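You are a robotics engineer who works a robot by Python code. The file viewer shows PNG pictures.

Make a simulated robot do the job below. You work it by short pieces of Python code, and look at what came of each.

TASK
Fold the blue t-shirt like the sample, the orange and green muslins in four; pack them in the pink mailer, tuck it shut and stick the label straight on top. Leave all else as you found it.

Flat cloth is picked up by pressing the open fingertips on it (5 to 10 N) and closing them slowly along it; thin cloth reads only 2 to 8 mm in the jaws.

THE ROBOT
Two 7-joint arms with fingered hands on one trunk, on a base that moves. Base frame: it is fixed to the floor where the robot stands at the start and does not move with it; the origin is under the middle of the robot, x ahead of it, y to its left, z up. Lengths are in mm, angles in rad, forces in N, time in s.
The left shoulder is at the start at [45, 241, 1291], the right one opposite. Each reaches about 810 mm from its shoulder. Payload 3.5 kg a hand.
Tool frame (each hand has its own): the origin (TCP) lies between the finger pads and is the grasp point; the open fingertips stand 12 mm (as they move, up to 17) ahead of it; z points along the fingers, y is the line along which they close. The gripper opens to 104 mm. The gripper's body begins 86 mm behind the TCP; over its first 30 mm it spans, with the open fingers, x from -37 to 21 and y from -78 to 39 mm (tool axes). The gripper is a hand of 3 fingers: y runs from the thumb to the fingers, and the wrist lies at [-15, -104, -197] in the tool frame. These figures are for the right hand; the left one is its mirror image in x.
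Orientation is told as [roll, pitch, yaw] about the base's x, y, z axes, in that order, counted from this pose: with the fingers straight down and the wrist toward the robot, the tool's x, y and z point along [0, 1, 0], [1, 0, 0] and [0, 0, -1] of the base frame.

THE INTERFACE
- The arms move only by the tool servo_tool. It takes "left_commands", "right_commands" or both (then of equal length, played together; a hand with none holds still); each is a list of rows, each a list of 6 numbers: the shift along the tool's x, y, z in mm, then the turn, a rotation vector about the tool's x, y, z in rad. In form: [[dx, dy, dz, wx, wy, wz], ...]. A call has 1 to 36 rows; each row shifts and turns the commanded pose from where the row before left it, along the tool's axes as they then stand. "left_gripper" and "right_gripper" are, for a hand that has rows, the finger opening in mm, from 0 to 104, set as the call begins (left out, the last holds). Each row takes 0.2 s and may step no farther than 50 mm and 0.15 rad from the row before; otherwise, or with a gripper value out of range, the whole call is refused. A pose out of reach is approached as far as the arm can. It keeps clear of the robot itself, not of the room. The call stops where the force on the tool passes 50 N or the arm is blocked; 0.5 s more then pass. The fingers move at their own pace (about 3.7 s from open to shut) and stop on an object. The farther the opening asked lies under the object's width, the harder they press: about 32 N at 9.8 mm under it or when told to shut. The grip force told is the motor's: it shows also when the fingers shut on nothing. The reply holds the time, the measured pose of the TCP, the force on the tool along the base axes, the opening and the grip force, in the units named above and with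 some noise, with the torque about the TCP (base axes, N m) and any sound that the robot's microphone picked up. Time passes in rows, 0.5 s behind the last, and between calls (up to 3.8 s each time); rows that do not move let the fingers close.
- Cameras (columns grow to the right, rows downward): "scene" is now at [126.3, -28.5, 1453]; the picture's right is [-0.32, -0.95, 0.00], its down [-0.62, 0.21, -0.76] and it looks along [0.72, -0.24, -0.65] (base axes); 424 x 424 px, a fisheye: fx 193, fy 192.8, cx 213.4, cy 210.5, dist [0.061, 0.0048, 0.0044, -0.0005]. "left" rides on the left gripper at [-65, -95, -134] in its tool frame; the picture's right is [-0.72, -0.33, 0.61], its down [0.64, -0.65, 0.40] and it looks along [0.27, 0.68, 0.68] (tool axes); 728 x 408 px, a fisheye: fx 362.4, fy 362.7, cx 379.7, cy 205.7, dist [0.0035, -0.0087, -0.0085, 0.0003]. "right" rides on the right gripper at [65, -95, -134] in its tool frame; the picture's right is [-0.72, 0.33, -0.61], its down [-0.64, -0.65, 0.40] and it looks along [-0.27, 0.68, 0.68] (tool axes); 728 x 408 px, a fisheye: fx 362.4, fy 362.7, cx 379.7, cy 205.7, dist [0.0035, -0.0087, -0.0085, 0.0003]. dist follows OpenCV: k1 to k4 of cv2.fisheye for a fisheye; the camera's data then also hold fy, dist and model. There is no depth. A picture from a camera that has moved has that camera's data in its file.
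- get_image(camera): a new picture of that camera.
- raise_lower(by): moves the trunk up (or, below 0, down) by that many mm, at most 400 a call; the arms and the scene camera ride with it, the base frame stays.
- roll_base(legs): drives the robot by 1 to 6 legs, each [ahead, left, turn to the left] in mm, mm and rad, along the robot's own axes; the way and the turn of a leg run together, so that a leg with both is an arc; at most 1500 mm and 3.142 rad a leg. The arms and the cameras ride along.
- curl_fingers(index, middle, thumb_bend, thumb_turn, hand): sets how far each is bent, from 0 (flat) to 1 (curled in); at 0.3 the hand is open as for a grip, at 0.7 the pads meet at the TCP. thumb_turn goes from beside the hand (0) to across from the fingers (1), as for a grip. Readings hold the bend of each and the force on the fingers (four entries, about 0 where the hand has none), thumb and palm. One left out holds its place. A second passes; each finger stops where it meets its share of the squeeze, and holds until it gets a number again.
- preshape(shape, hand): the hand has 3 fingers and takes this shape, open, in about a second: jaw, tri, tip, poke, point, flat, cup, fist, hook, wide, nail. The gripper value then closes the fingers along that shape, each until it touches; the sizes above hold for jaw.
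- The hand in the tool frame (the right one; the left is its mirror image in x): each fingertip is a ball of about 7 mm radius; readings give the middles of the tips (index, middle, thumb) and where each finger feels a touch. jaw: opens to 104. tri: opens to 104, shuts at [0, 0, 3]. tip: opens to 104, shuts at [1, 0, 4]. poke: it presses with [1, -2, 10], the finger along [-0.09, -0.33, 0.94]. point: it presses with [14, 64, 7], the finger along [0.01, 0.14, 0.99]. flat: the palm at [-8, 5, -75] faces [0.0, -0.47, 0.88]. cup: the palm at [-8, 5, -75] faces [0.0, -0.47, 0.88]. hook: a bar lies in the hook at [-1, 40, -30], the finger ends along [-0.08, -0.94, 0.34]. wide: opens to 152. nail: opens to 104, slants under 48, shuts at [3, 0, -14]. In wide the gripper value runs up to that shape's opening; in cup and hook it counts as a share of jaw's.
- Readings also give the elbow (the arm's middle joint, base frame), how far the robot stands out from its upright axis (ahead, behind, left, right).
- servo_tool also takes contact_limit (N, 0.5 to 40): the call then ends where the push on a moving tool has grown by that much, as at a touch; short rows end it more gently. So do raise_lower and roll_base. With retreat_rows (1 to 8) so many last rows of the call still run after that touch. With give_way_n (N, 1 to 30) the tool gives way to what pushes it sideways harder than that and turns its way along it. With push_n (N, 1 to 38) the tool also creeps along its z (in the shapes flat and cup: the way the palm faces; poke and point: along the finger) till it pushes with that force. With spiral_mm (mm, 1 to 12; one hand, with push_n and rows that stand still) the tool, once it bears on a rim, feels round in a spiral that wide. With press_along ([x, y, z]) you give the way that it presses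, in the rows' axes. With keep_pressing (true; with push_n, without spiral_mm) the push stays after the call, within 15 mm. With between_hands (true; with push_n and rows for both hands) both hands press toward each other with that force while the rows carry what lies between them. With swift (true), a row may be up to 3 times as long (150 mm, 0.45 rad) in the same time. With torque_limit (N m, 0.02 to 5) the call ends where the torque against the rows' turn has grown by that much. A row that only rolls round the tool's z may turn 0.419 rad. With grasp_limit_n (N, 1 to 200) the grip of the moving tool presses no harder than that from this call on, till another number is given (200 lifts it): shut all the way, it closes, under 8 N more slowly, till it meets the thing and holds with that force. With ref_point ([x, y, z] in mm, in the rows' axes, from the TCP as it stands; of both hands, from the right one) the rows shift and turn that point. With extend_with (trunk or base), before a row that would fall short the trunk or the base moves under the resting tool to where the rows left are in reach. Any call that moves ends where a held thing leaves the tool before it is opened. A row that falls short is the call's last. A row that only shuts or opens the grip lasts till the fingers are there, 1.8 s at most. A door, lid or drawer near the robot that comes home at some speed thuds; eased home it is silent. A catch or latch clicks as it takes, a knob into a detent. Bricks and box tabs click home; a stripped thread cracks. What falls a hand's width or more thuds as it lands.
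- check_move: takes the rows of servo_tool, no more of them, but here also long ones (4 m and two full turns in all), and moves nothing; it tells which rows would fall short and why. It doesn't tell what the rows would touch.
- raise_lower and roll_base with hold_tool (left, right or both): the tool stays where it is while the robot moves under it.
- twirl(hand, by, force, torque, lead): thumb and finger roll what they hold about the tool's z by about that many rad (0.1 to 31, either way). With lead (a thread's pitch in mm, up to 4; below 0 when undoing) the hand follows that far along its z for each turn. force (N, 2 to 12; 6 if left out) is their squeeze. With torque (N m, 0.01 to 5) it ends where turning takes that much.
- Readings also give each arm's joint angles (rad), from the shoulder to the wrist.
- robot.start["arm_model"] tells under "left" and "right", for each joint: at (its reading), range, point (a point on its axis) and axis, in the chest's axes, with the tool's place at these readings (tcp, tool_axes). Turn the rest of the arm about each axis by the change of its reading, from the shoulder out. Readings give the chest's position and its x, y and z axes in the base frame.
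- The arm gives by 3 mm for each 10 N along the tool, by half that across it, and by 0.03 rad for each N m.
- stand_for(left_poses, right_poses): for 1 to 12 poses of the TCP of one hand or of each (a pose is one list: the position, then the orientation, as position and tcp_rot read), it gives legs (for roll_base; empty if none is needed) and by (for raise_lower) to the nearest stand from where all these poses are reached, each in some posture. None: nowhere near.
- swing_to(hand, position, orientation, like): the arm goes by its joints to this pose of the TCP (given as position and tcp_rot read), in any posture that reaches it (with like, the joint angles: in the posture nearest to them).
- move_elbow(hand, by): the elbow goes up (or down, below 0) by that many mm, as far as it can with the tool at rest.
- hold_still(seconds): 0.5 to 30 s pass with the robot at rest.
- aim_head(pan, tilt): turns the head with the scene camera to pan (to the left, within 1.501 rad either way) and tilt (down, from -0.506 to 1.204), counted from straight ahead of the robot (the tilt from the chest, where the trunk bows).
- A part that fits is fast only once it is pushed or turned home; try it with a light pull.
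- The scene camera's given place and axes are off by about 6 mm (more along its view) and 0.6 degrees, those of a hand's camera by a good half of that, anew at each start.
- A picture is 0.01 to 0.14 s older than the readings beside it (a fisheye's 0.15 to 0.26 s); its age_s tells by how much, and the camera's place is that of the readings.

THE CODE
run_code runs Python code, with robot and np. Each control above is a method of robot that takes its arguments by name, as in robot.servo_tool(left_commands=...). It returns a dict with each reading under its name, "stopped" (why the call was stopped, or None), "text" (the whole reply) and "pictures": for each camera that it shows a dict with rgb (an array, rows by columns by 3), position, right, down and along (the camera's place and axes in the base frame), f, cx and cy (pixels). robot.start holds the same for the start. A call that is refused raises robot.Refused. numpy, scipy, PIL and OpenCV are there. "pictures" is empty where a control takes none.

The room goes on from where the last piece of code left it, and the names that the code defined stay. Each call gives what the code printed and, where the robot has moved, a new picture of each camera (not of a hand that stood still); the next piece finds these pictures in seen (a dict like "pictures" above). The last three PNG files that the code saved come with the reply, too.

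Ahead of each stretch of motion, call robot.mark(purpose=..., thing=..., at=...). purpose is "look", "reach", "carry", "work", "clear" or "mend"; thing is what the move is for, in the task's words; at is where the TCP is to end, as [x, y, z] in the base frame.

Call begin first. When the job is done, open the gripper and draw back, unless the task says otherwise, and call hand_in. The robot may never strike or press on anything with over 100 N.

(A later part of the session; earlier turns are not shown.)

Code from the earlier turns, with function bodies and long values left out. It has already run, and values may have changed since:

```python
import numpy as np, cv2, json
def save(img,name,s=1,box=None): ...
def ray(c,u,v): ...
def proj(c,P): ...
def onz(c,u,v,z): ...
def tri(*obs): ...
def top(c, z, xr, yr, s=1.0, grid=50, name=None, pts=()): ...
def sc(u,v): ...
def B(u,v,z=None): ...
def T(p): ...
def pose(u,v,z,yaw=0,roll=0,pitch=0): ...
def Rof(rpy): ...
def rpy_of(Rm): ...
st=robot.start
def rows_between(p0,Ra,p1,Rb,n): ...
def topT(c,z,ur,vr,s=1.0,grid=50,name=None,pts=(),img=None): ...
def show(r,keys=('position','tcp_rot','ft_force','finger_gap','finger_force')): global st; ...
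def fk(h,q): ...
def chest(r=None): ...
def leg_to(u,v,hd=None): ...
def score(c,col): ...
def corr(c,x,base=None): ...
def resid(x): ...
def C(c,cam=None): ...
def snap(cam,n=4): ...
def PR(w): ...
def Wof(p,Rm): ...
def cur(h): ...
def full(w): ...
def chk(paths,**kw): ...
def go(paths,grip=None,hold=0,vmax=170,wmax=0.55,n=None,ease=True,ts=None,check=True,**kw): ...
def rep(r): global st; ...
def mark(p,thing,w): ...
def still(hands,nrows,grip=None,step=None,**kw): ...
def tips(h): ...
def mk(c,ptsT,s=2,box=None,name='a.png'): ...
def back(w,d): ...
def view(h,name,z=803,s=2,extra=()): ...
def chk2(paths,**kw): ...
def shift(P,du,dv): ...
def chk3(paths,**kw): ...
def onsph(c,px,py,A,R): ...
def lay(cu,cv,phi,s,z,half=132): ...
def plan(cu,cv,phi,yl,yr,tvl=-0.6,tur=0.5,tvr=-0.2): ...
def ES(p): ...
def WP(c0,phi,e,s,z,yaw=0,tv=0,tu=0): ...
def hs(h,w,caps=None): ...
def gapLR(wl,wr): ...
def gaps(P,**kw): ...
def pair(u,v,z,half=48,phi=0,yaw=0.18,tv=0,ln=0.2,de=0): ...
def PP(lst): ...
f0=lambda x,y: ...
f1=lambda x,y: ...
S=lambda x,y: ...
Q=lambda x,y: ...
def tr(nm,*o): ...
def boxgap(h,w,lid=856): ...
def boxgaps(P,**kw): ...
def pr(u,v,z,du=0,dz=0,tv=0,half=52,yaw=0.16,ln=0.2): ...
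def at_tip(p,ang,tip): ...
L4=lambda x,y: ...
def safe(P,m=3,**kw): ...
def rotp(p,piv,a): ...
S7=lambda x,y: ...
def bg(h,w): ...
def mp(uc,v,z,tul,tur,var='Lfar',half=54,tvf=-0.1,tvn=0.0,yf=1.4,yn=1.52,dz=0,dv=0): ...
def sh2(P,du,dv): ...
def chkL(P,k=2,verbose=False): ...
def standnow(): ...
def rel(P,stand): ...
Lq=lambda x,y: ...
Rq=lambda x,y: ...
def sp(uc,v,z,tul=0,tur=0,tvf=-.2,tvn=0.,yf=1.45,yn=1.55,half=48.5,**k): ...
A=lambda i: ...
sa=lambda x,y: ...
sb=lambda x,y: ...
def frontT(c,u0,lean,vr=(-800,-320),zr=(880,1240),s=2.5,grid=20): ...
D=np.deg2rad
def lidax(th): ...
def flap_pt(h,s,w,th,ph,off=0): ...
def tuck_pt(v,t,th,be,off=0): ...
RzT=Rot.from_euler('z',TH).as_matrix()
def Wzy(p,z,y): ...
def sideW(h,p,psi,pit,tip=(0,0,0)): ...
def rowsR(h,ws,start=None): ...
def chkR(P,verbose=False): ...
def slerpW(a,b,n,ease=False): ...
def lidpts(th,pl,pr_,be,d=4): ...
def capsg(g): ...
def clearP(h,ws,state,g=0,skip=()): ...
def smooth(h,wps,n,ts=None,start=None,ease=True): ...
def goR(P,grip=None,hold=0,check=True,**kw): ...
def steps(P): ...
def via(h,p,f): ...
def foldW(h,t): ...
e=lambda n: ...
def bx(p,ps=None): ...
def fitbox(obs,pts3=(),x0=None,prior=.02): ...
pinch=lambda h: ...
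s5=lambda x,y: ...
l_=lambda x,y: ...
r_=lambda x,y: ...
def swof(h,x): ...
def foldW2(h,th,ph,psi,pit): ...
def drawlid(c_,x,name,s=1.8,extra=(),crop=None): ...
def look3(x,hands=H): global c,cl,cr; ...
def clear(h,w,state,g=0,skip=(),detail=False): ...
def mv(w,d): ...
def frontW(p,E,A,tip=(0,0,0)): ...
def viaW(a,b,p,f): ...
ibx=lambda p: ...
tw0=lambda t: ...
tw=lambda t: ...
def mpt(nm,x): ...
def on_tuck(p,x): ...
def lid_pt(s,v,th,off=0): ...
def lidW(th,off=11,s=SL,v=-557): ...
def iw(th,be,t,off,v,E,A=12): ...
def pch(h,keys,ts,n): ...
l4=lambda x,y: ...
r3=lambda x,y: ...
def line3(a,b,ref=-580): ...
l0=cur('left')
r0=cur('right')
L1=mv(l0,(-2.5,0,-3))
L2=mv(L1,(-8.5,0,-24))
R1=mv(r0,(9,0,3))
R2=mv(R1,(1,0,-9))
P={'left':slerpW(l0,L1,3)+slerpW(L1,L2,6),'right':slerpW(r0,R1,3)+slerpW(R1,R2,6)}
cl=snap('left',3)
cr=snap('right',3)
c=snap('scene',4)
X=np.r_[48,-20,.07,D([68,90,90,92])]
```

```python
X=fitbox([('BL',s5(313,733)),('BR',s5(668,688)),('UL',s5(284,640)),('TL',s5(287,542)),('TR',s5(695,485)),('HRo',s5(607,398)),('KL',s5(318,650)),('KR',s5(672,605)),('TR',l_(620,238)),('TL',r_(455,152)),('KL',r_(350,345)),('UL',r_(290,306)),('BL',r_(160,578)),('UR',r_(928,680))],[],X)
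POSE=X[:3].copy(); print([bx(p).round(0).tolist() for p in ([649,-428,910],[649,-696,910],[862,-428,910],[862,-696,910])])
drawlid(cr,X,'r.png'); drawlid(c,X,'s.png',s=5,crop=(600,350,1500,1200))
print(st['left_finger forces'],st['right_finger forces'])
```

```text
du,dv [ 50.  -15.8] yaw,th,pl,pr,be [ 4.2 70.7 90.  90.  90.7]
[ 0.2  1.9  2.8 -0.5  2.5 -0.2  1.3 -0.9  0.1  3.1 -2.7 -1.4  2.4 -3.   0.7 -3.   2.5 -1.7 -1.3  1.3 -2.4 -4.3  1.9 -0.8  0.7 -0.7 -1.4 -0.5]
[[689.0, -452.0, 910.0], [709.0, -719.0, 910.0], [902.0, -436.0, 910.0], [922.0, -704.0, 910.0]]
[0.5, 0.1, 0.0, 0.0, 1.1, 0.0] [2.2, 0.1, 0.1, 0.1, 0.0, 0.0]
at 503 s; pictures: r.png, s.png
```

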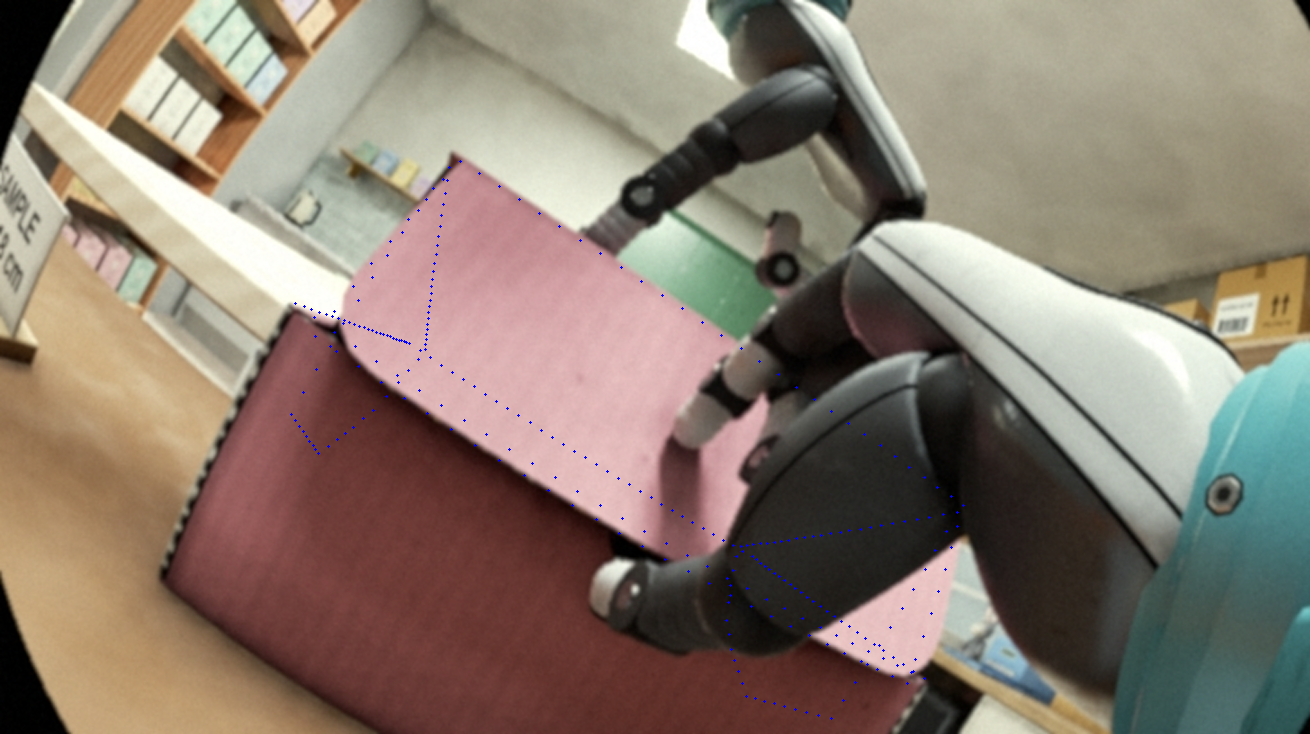

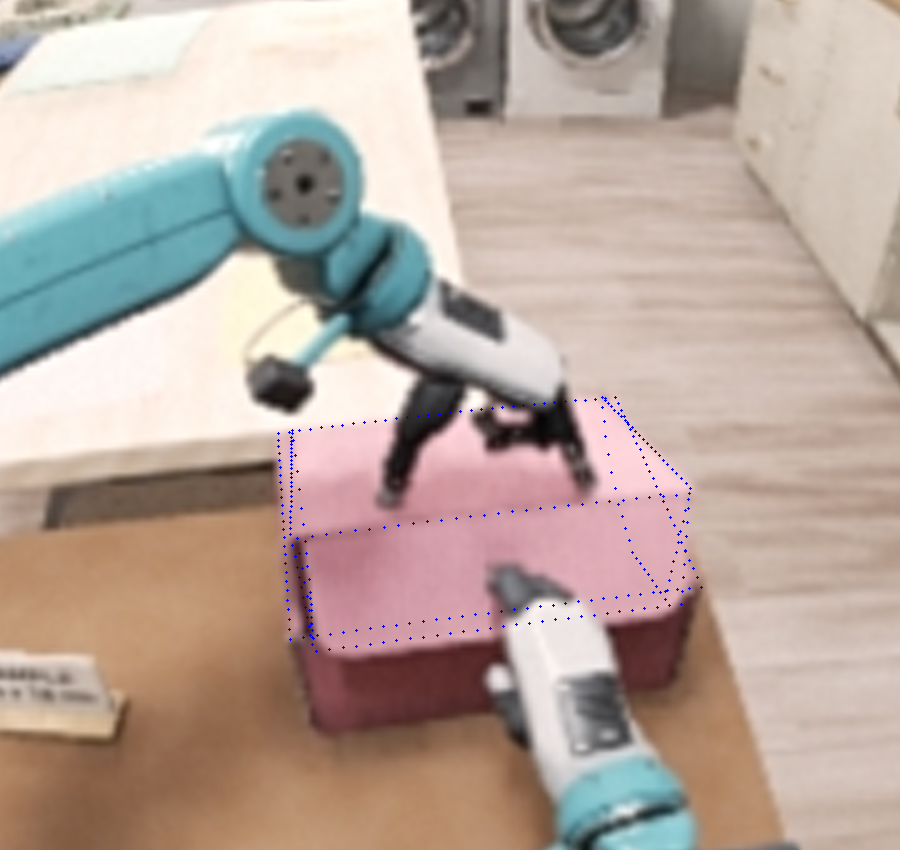

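```python
TT=(0.4,-58.6,0.6); UB=762
def holdW(zt,tilt,vb=-431,ub=UB,tv=-.26): return np.array(at_tip(bx([ub,vb,zt]),(-1.57+POSE[2]+.02,tv,-tilt),TT))
def tipsW(w,t): p,Rm=PR(full(w)); return T(p+Rm@np.array(t))
for zt,tilt in((934,.47),(917,.47),(917,.36),(917,.25)):
    w=holdW(zt,tilt); q=ibx(tipsW(w,(0.5,58,2.8))); r_=np.hypot(q[0]-860,q[2]-912); th=np.arctan2(860-q[0],q[2]-912)+np.arcsin(11/r_)
    print(zt,tilt,w.round(2),q.round(0),'lid',np.rad2deg(th).round(1),'s',r_.round(0))
HV=holdW(936,.47,vb=-426)
l0=cur('left'); r0=cur('right')
PL=smooth('left',[mv(l0,(8,3,34)),viaW(l0,HV,(772,-535,1018),.5),HV],14)
RB=mv(r0,(-24,0,4)); PRr=slerpW(r0,RB,4,True)+[RB]*10
S5=lidpts(D(60),D(90),D(90),D(80)); P={'left':PL,'right':PRr}
print([{k_:int(v) for k_,v in clear('left',w,S5,100).items() if v<12} for w in PL]); print(clear('right',RB,S5,44))
print(steps(P),chkR({'left':PL+[holdW(913,.47),holdW(913,.24)],'right':PRr+[RB]*2}),[int(gapLR(a,b)) for a,b in zip(PL,PRr)])
```

```text
934 0.47 [ 800.33 -498.6   961.39   -1.48   -0.26   -0.47] [ 752. -535.  986.] lid 60.5 s 131.0
917 0.47 [ 800.33 -498.6   944.39   -1.48   -0.26   -0.47] [ 752. -535.  969.] lid 67.4 s 122.0
917 0.36 [ 801.84 -501.25  938.74   -1.48   -0.26   -0.36] [ 755. -540.  957.] lid 72.2 s 115.0
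917 0.25 [ 803.41 -503.24  932.84   -1.48   -0.26   -0.25] [ 758. -544.  946.] lid 77.7 s 108.0
[{'lid': -4, 'tuck': -5}, {'lid': -5, 'tuck': -7}, {'lid': -6, 'tuck': -6}, {'lid': 4, 'tuck': 4}, {'lid': 10}, {'lid': 11}, {'lid': 8}, {'lid': 2}, {'lid': -4, 'fl': 4}, {'lid': -7, 'fl': -4}, {'lid': -2, 'fl': -8}, {'lid': 4, 'fl': -5}, {'lid': 4, 'fl': -1}, {'lid': 1, 'fl': 1}]
{'lid': np.float64(83.88136905079487), 'fl': np.float64(119.71268401435873), 'fr': np.float64(138.17615340403455), 'tuck': np.float64(9.24867542076144), 'front': np.float64(49.2087458222617), 'back': np.float64(241.1641788831239), 'sides': np.float64(118.7158786659172), 'other': np.float64(14.605722164915392)}
{'left': (np.float64(16.0), np.float64(0.07)), 'right': (np.float64(8.4), np.float64(0.0))} ok [60, 72, 86, 97, 105, 113, 121, 128, 132, 135, 139, 142, 146, 148]
at 506 s; pictures: scene, left
```

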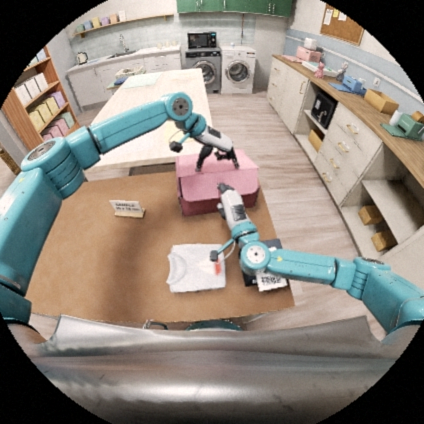

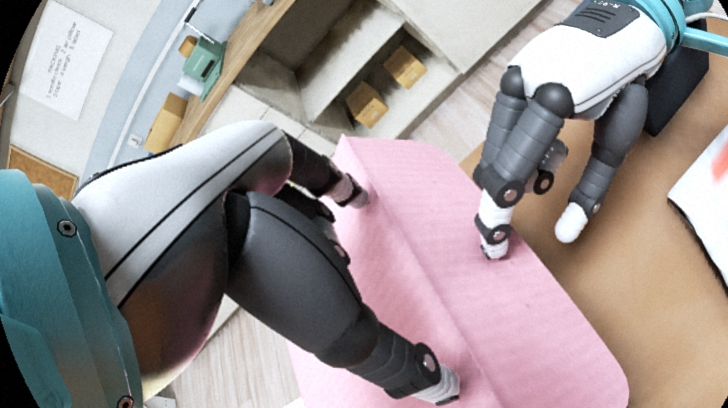

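```python
def holdW(zt,tilt,vb=-431,ub=UB,tv=-.26): return np.array(at_tip(bx([ub,vb,zt]),(-1.57+POSE[2]+.18,tv,-tilt),TT))
def lid_from(w,ti=(0.5,58,2.8)):
    q=ibx(tipsW(w,ti)); r_=np.hypot(q[0]-860,q[2]-912); return np.rad2deg(np.arctan2(860-q[0],q[2]-912)+np.arcsin(11/r_)),r_
for zt,tilt in((930,.5),(917,.5),(917,.36),(917,.25)): print(zt,tilt,np.round(lid_from(holdW(zt,tilt)),1))
HV=holdW(930,.5,vb=-424)
W2=holdW(985,.33,vb=-423,ub=745)
PL=smooth('left',[mv(l0,(8,6,38)),viaW(l0,W2,(765,-530,1028),.6),W2,HV],16)
PRr=slerpW(r0,RB,4,True)+[RB]*12; P={'left':PL,'right':PRr}
cs=[{k_:int(v) for k_,v in clear('left',w,S5,100).items() if v<12} for w in PL]; print(cs)
ok=chkR({'left':PL+[holdW(913,.5),holdW(913,.24)],'right':PRr+[RB]*2}); print(steps(P),ok)
if ok=='ok' and all(min(x.values(),default=9)>=2 for x in cs[4:]):
    mark('mend','pink mailer',HV)
    goR(P)
    print(tips('left'),st['left_fingertips'])
    X=np.r_[POSE,D([60,90,90,80])]; cl=snap('left',3); cr=snap('right',3); c=snap('scene',3)
    drawlid(cl,X,'l.png',extra=[bx([UB,-431,909])]); drawlid(cr,X,'r.png'); drawlid(c,X,'s.png',s=5,crop=(600,350,1500,1200))
```

```text
930 0.5 [ 55.3 118.1]
917 0.5 [ 60.9 110.1]
917 0.36 [67.  99.9]
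917 0.25 [72.9 92.3]
[{'lid': -5, 'tuck': -5}, {'lid': -5, 'tuck': -6}, {'lid': -6, 'tuck': -7}, {'lid': 4, 'tuck': 3}, {'lid': 10, 'tuck': 11}, {'lid': 11}, {'lid': 10}, {'lid': 6}, {'lid': 3, 'fl': 6}, {'lid': 2, 'fl': 1}, {'lid': 4, 'fl': 3}, {'lid': 7, 'fl': 6}, {'lid': 10, 'fl': 7}, {'fl': 6}, {'fl': 4}, {'lid': 10, 'fl': 3, 'sides': 10}]
{'left': (np.float64(17.8), np.float64(0.071)), 'right': (np.float64(8.4), np.float64(0.0))} ok
at 508 s; pictures: scene, left
```

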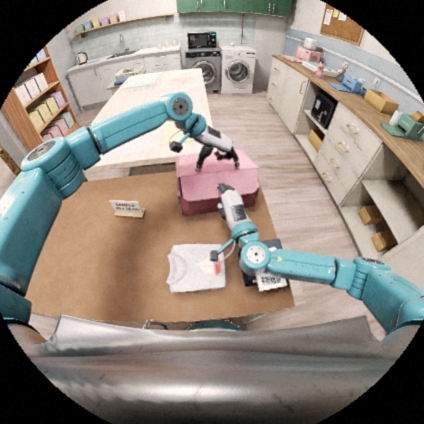

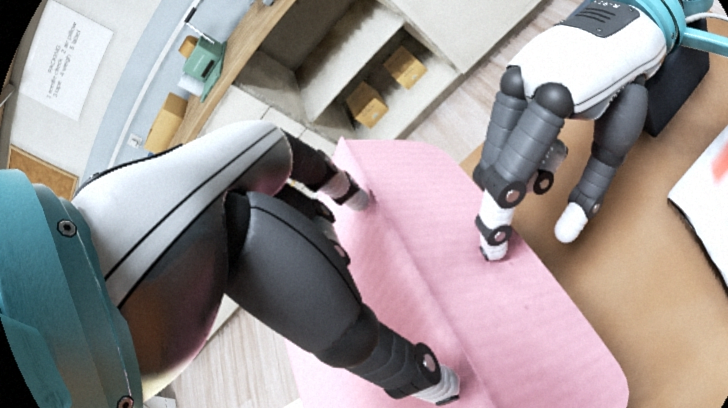

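```python
HV=holdW(930,.5,vb=-423)
W2=holdW(992,.33,vb=-416,ub=745)
PL=smooth('left',[mv(l0,(8,6,40)),viaW(l0,W2,(765,-528,1034),.6),W2,HV],16)
P={'left':PL,'right':PRr}
cs=[{k_:int(v) for k_,v in clear('left',w,S5,100).items() if v<12} for w in PL]; print(cs)
if all(min(x.values(),default=9)>=1 for x in cs[4:]):
    mark('mend','pink mailer',HV)
    goR(P)
    print(tips('left'),st['left_fingertips'])
    X=np.r_[POSE,D([60,90,90,80])]; cl=snap('left',3); cr=snap('right',3); c=snap('scene',3)
    drawlid(cl,X,'l.png',extra=[bx([UB,-431,909])]); drawlid(cr,X,'r.png'); drawlid(c,X,'s.png',s=5,crop=(600,350,1500,1200))
```

```text
[{'lid': -5, 'tuck': -5}, {'lid': -6, 'tuck': -6}, {'lid': -5, 'tuck': -6}, {'lid': 6, 'tuck': 5}, {}, {}, {}, {'lid': 11}, {'lid': 9, 'fl': 9}, {'lid': 10, 'fl': 10}, {}, {}, {}, {'fl': 10}, {'fl': 7}, {'lid': 10, 'fl': 4, 'sides': 10}]
  l [ 809.  -488.5  958.8] ang[-1.32 -0.25 -0.51] F[-0.4  2.2  0.6] gap 90.8 gf 0.0 ff [0.1, 0.0, 0.0]
  r [ 644.4 -578.5  930.3] ang[ 0.   -0.96  0.21] F[ 2.2 -1.5 -0.2] gap 45.2 gf 0.1 ff [0.1, 0.0, 0.0]
[[ 817.4 -539.1  987. ]
 [ 806.9 -460.7  997.9]
 [ 801.8 -437.5  926.7]] [[0.3, 58.5, 2.5], [8.8, -3.5, -47.0], [0.4, -60.6, 0.9]]
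at 514 s; pictures: scene, right, left, l.png, r.png, s.png
```

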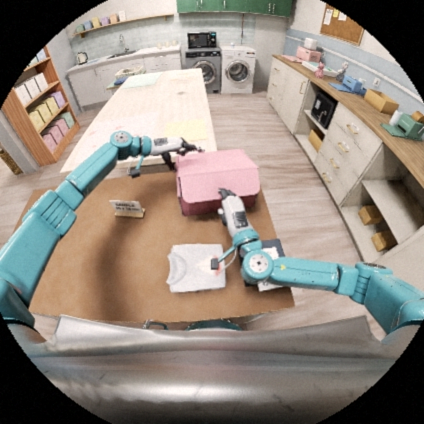

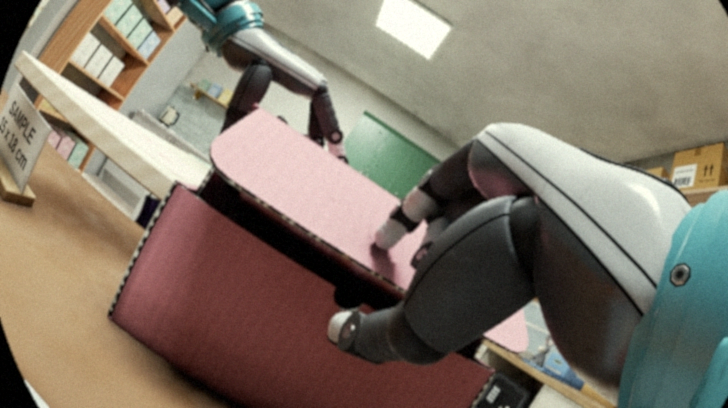

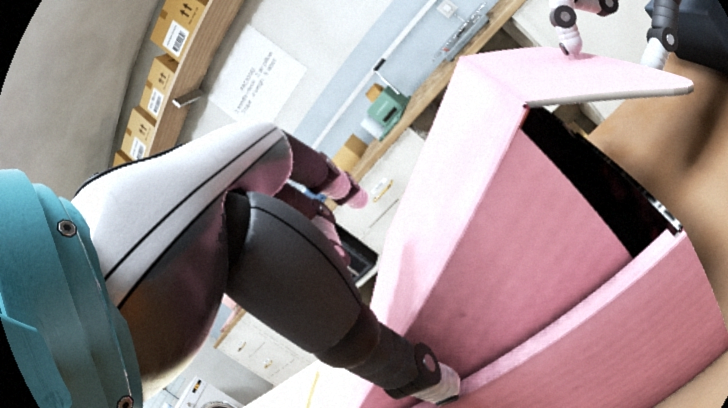

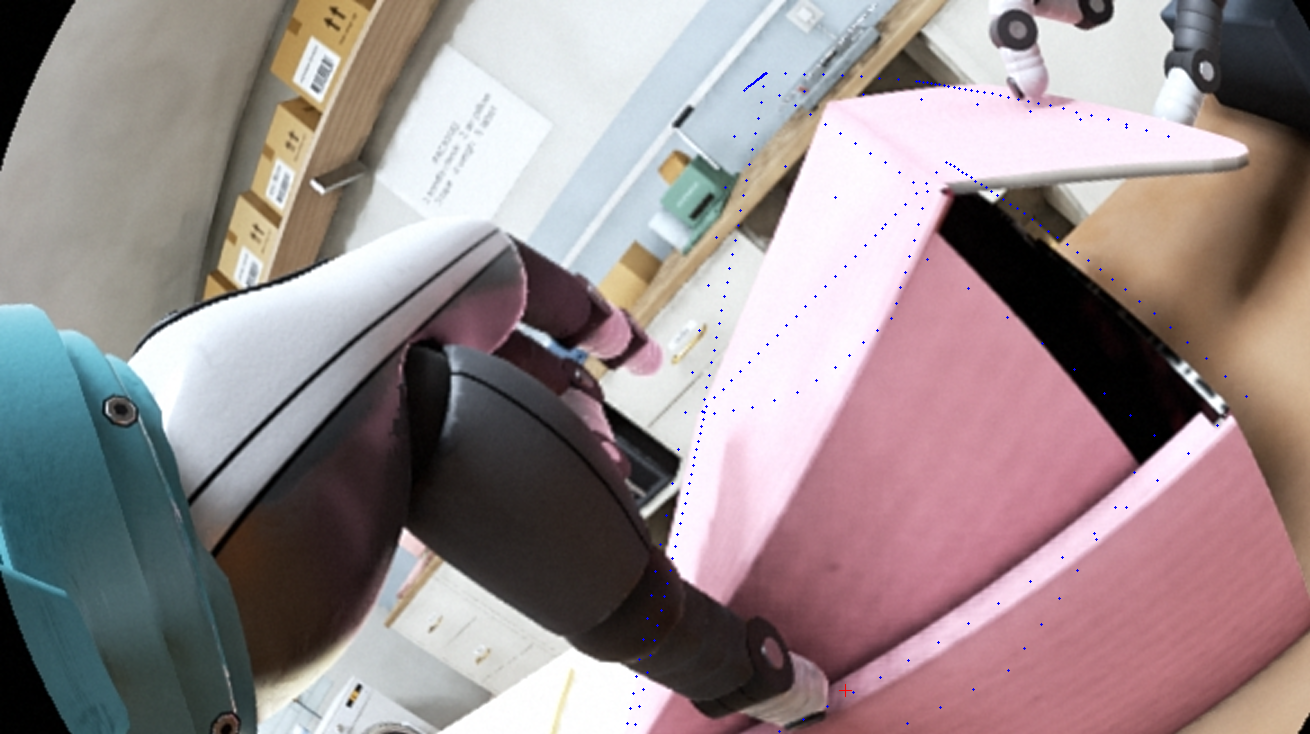

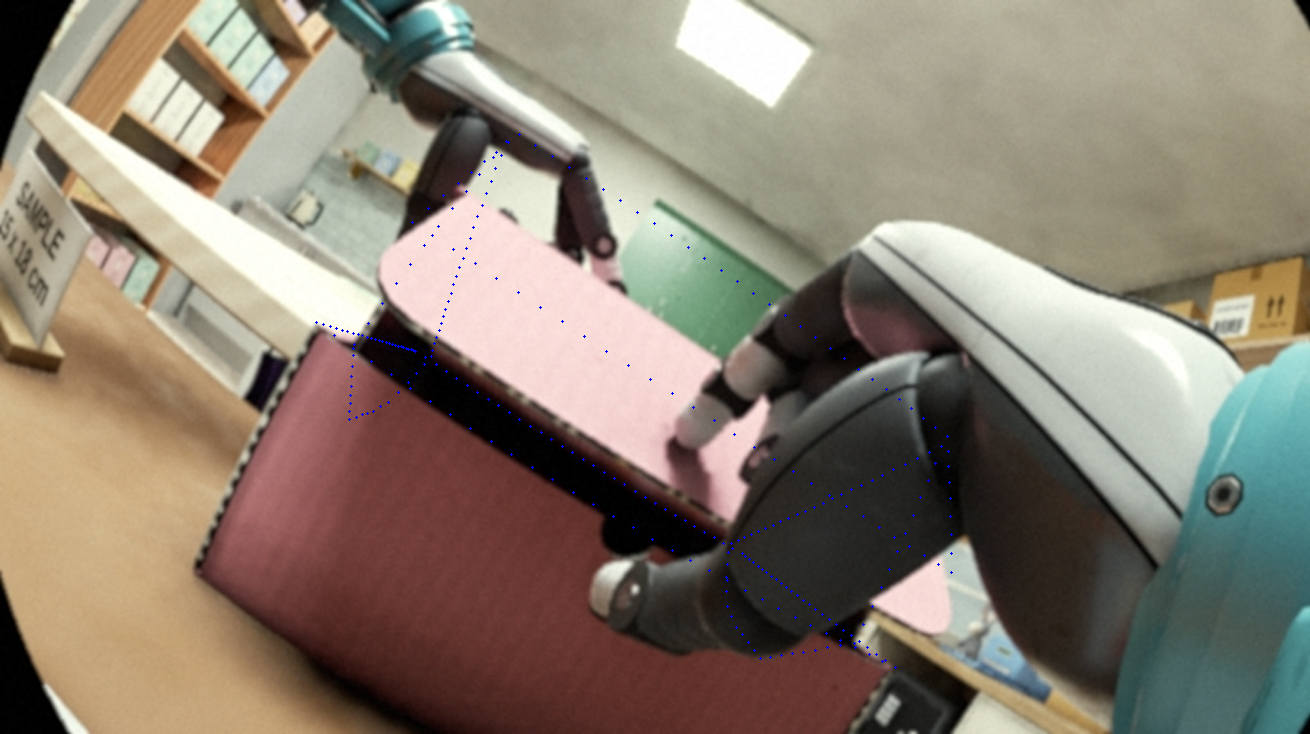

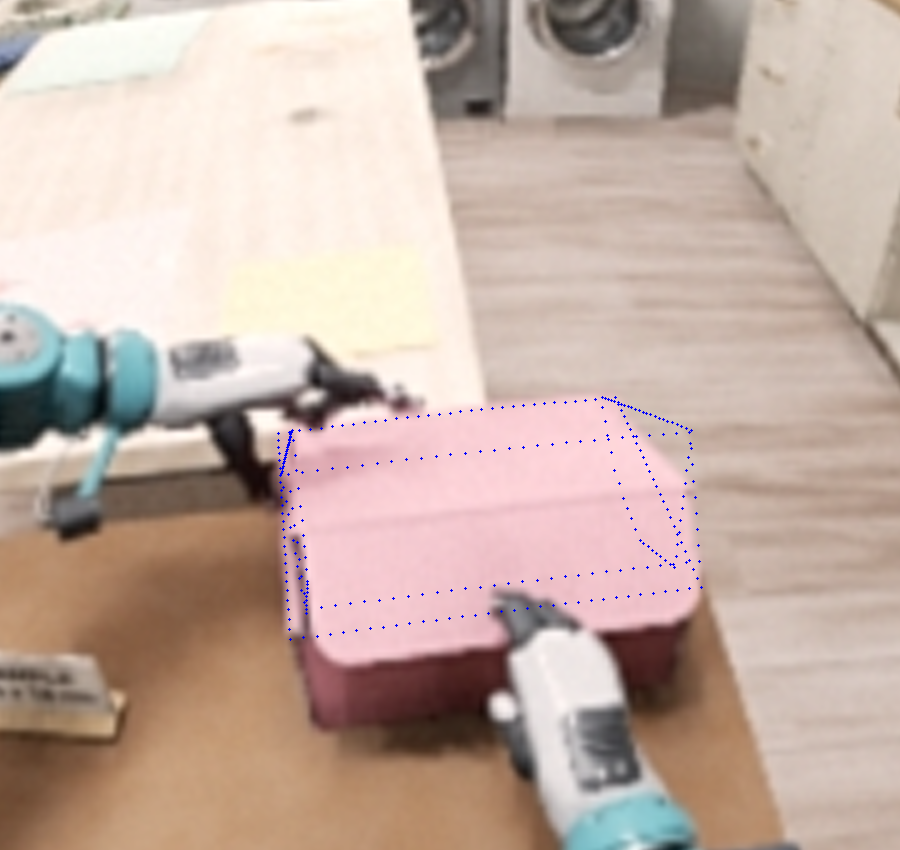

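```python
_m2=mpt
def mpt(nm,x):
    if nm=='FLW': return bx([653,-438,909],x[:3])
    if nm=='UL': return bx([649,-428,909],x[:3])
    if nm=='UR': return bx([649,-696,909],x[:3])
    return _m2(nm,x)
X=fitbox([('BL',s5(313,729)),('BR',s5(668,684)),('KL',s5(322,657)),('KR',s5(685,612)),('HRo',s5(607,398)),('TR',l_(828,102)),('TL',l_(948,190)),('UL',l_(1232,420)),('FLW',l_(1203,411)),('KL',l_(1235,163)),('TL',r_(465,193)),('KL',r_(385,285)),('UL',r_(318,325)),('BL',r_(195,573)),('UR',r_(893,668))],[],[*POSE,*D([71,90,90,62])])
POSE=X[:3].copy()
for p in [(835,688),(1000,590),(1203,411)]: print('wall inner top edge',ibx(T(onz(*l_(*p),909))).round(1))
for p in [(830,722),(1000,620),(1228,425)]: print('wall outer top edge',ibx(T(onz(*l_(*p),909))).round(1))
print('thumb',ibx(tips('left')[2]).round(1),'index',np.round(on_tuck(tips('right')[0],X),1))
drawlid(cl,X,'l.png',extra=[bx([UB,-431,909])]); save(cl['rgb'],'z.png',5,(400,300,620,408))
```

```text
Traceback (most recent call last):
  File "code206", line 7, in <module>
    X=fitbox([('BL',s5(313,729)),('BR',s5(668,684)),('KL',s5(322,657)),('KR',s5(685,612)),('HRo',s5(607,398)),('TR',l_(828,102)),('TL',l_(948,190)),('UL',l_(1232,420)),('FLW',l_(1203,411)),('KL',l_(1235,163)),('TL',r_(465,193)),('KL',r_(385,285)),('UL',r_(318,325)),('BL',r_(195,573)),('UR',r_(893,668))],[],[*POSE,*D([71,90,90,62])])
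                                                                                                                                                                                                                       ~~^^^^^^^^^
TypeError: 'numpy.float64' object is not callable
at 514 s; pictures: none, as the robot has not moved
```

```python
r_=lambda x,y:(cr,*Q(x,y))
X=fitbox([('BL',s5(313,729)),('BR',s5(668,684)),('KL',s5(322,657)),('KR',s5(685,612)),('HRo',s5(607,398)),('TR',l_(828,102)),('TL',l_(948,190)),('UL',l_(1232,420)),('FLW',l_(1203,411)),('KL',l_(1235,163)),('TL',r_(465,193)),('KL',r_(385,285)),('UL',r_(318,325)),('BL',r_(195,573)),('UR',r_(893,668))],[],[*POSE,*D([71,90,90,62])])
POSE=X[:3].copy()
for p in [(835,688),(1000,590),(1203,411)]: print('wall inner top edge',ibx(T(onz(*l_(*p),909))).round(1))
for p in [(830,722),(1000,620),(1228,425)]: print('wall outer top edge',ibx(T(onz(*l_(*p),909))).round(1))
print('thumb',ibx(tips('left')[2]).round(1),'index',np.round(on_tuck(tips('right')[0],X),1))
drawlid(cl,X,'l.png',extra=[bx([UB,-431,909])]); save(cl['rgb'],'z.png',5,(400,300,620,408))
```

```text
du,dv [ 54.4 -16.8] yaw,th,pl,pr,be [ 3.8 70.4 90.  90.  60.4]
[ 0.2  1.   2.4 -0.3  0.5 -1.8  3.  -2.2 -2.  -2.7  2.1 -1.8 -0.8 -0.6 -0.7 -0.8 -2.4 -1.5  2.2  0.9 -1.6 -1.9 -1.8 -1.1  1.   0.8  1.2 -2.2 -0.8
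 -0.5]
wall inner top edge [ 760.2 -432.2  909. ]
wall inner top edge [ 710.4 -431.1  909. ]
wall inner top edge [ 652.3 -434.4  909. ]
wall outer top edge [ 762.  -422.6  909. ]
wall outer top edge [ 712.4 -423.6  909. ]
wall outer top edge [ 650.3 -426.4  909. ]
thumb [ 756.8 -420.4  926.7] index [  60.4   12.6 -551.3]
at 514 s; pictures: l.png, z.png
```

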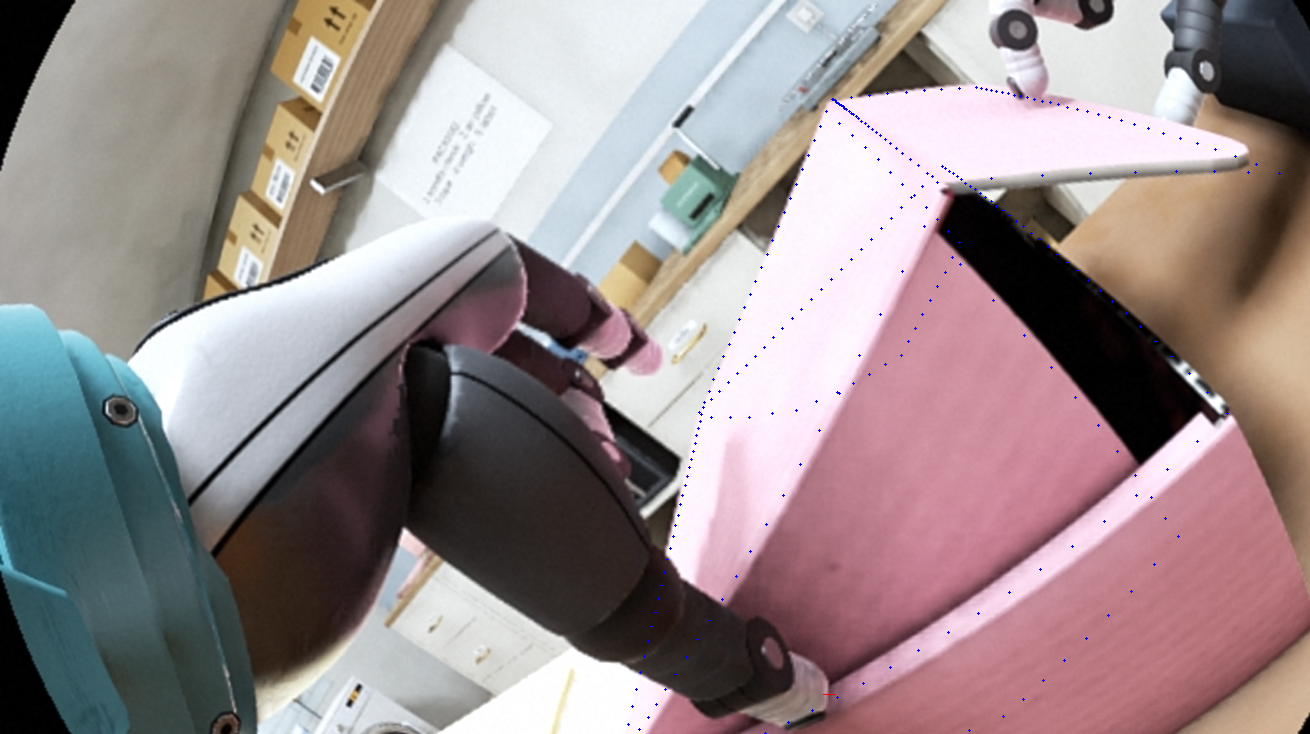

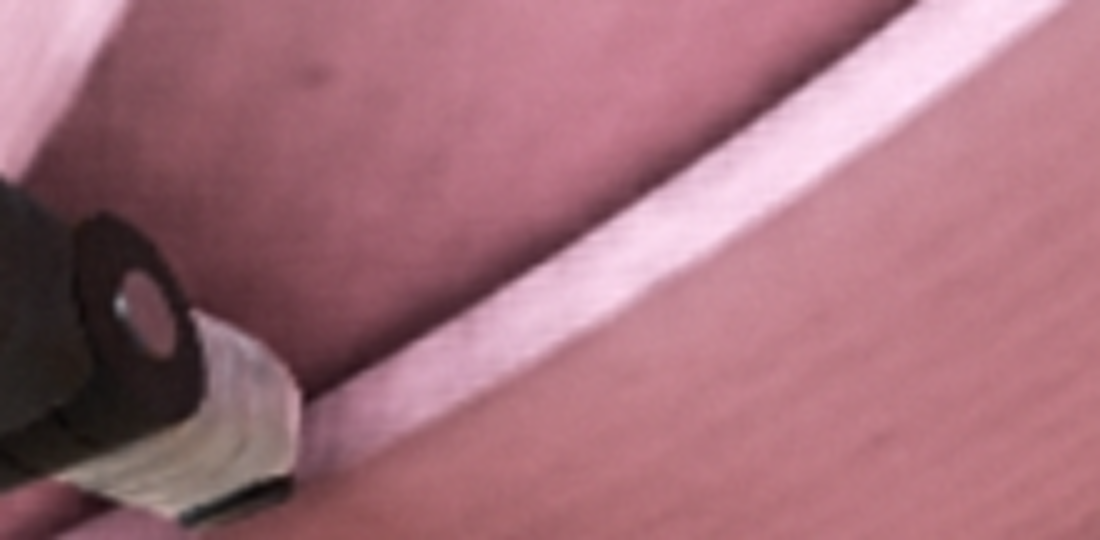

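```python
save(cl['rgb'],'l.png',10,(630,190,728,270)); save(cr['rgb'],'r.png',10,(150,150,248,230))
z5=lambda x,y:(cl,400+x/5-.5,300+y/5-.5)
for z in (906,909,912):
    print(z,'inner',[T(onz(*z5(*p),z)).round(1)[:2].tolist() for p in [(305,403),(600,222),(915,3)]],'outer',[T(onz(*z5(*p),z)).round(1)[:2].tolist() for p in [(320,478),(700,258),(1062,3)]])
print(tips('left')[2],T(cl['position']))
```

```text
906 inner [[810.8, -453.5], [776.0, -456.3], [742.8, -458.4]] outer [[808.4, -444.0], [766.7, -446.9], [731.4, -449.4]]
909 inner [[807.9, -450.8], [774.1, -453.5], [741.8, -455.6]] outer [[805.6, -441.6], [765.0, -444.4], [730.7, -446.8]]
912 inner [[805.0, -448.1], [772.1, -450.8], [740.8, -452.8]] outer [[802.8, -439.2], [763.4, -441.9], [730.0, -444.2]]
[ 801.8 -437.5  926.7] [ 706.978  -356.5549 1014.4405]
at 514 s; pictures: l.png, r.png
```

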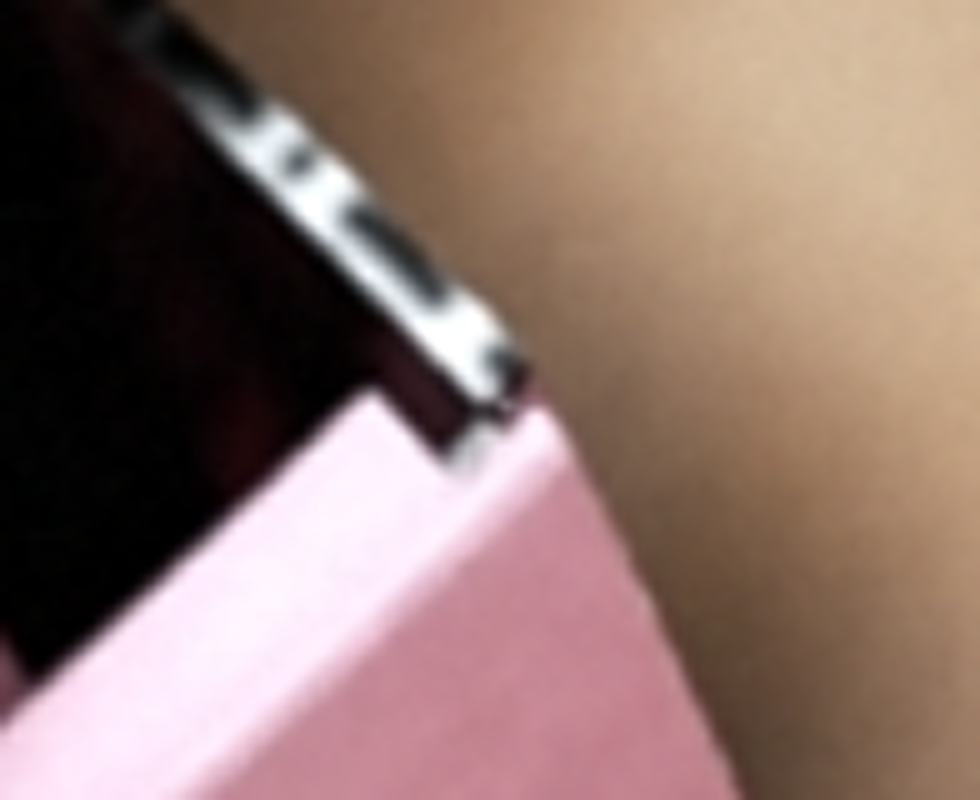

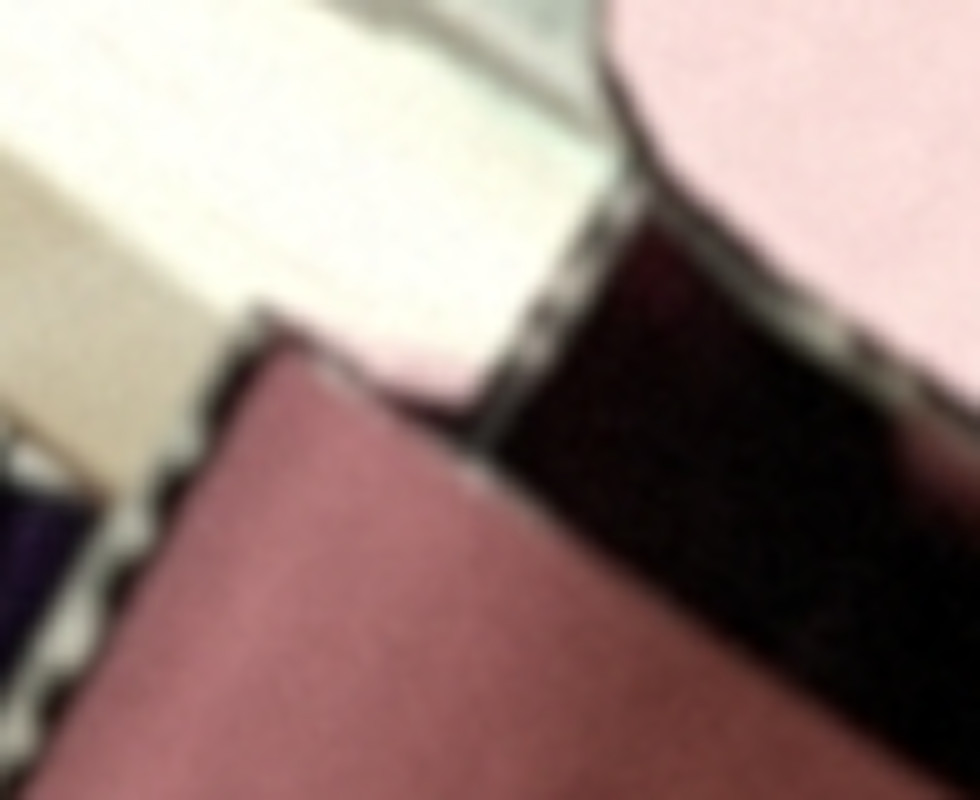

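```python
a=tr('outer corner',(cl,630+560/10-.5,190+425/10-.5),(cr,150+262/10-.5,150+312/10-.5))
b=tr('inner corner',(cl,630+372/10-.5,190+388/10-.5),(cr,150+465/10-.5,150+408/10-.5))
```

```text
outer corner [ 694.  -451.1  908.6] [0. 0.]
inner corner [ 699.6 -462.7  908.7] [2.9 2.9]
at 514 s; pictures: none, as the robot has not moved
```

```python
l0=cur('left'); d=np.array([802,-444.8,913.0])-tips('left')[2]
PL=[mv(l0,d*[f,f,g]) for f,g in((.3,.1),(.7,.25),(1,.45),(1,.65),(1,.8),(1,.92),(1,1),(1,1))]
TI=tuple(st['right_fingertips'][0])
K0=iw(70.4,60.4,52,22,-535,34,13); K1=iw(70.4,60.4,40,15,-492,35,14)
PRr=pch('right',[K0,K1],[0,.45,1],8)
P={'left':PL,'right':PRr}
chkP={'left':PL+[PL[-1]]*3,'right':PRr+[iw(71,84,36,11,-492,35,14),iw(63,112,32,11,-492,35,14),iw(76,106,34,11,-492,38,14)]}
print(steps(P),chkR(chkP),[int(gapLR(a,b)) for a,b in zip(chkP['left'],chkP['right'])],clearP('right',chkP['right'],{},44))
assert chkR(chkP)=='ok'
mark('mend','pink mailer',PL[-1])
goR(P,hold=1)
print(st['left_touch'],st['left_fingertips'],tips('left'))
tp_=st['left_touch'][2]
if tp_: print('touch rel. ball',(tipsW(cur('left'),tp_)-tips('left')[2]).round(1),tipsW(cur('left'),tp_).round(1))
look3(X)
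```

```text
{'left': (np.float64(3.6), np.float64(0.0)), 'right': (np.float64(13.1), np.float64(0.03))} ok [156, 152, 148, 144, 140, 134, 129, 120, 108, 86, 105] {'front': 11, 'back': 200, 'sides': 48, 'other': 4}
  l [ 809.1 -493.4  948.5] ang[-1.31 -0.25 -0.5 ] F[-1.8  6.1  7.3] gap 87.0 gf 0.1 ff [0.0, 0.0, 9.3]
  r [ 654.6 -520.3  945.4] ang[ 0.03 -0.96  0.3 ] F[ 1.5 -1.2  0.6] gap 44.8 gf 0.1 ff [1.0, 0.0, 0.1]
[None, None, [-3.9, -63.1, 8.5]] [[0.3, 58.5, 2.5], [8.8, -3.5, -47.0], [0.1, -57.3, 1.1]] [[ 817.6 -544.3  976.2]
 [ 806.9 -466.1  987.8]
 [ 801.9 -445.2  918.4]]
touch rel. ball [-3.   0.5 -9.7] [ 798.9 -444.7  908.7]
at 521 s; pictures: scene, right, left, l.png, r.png, s.png
```

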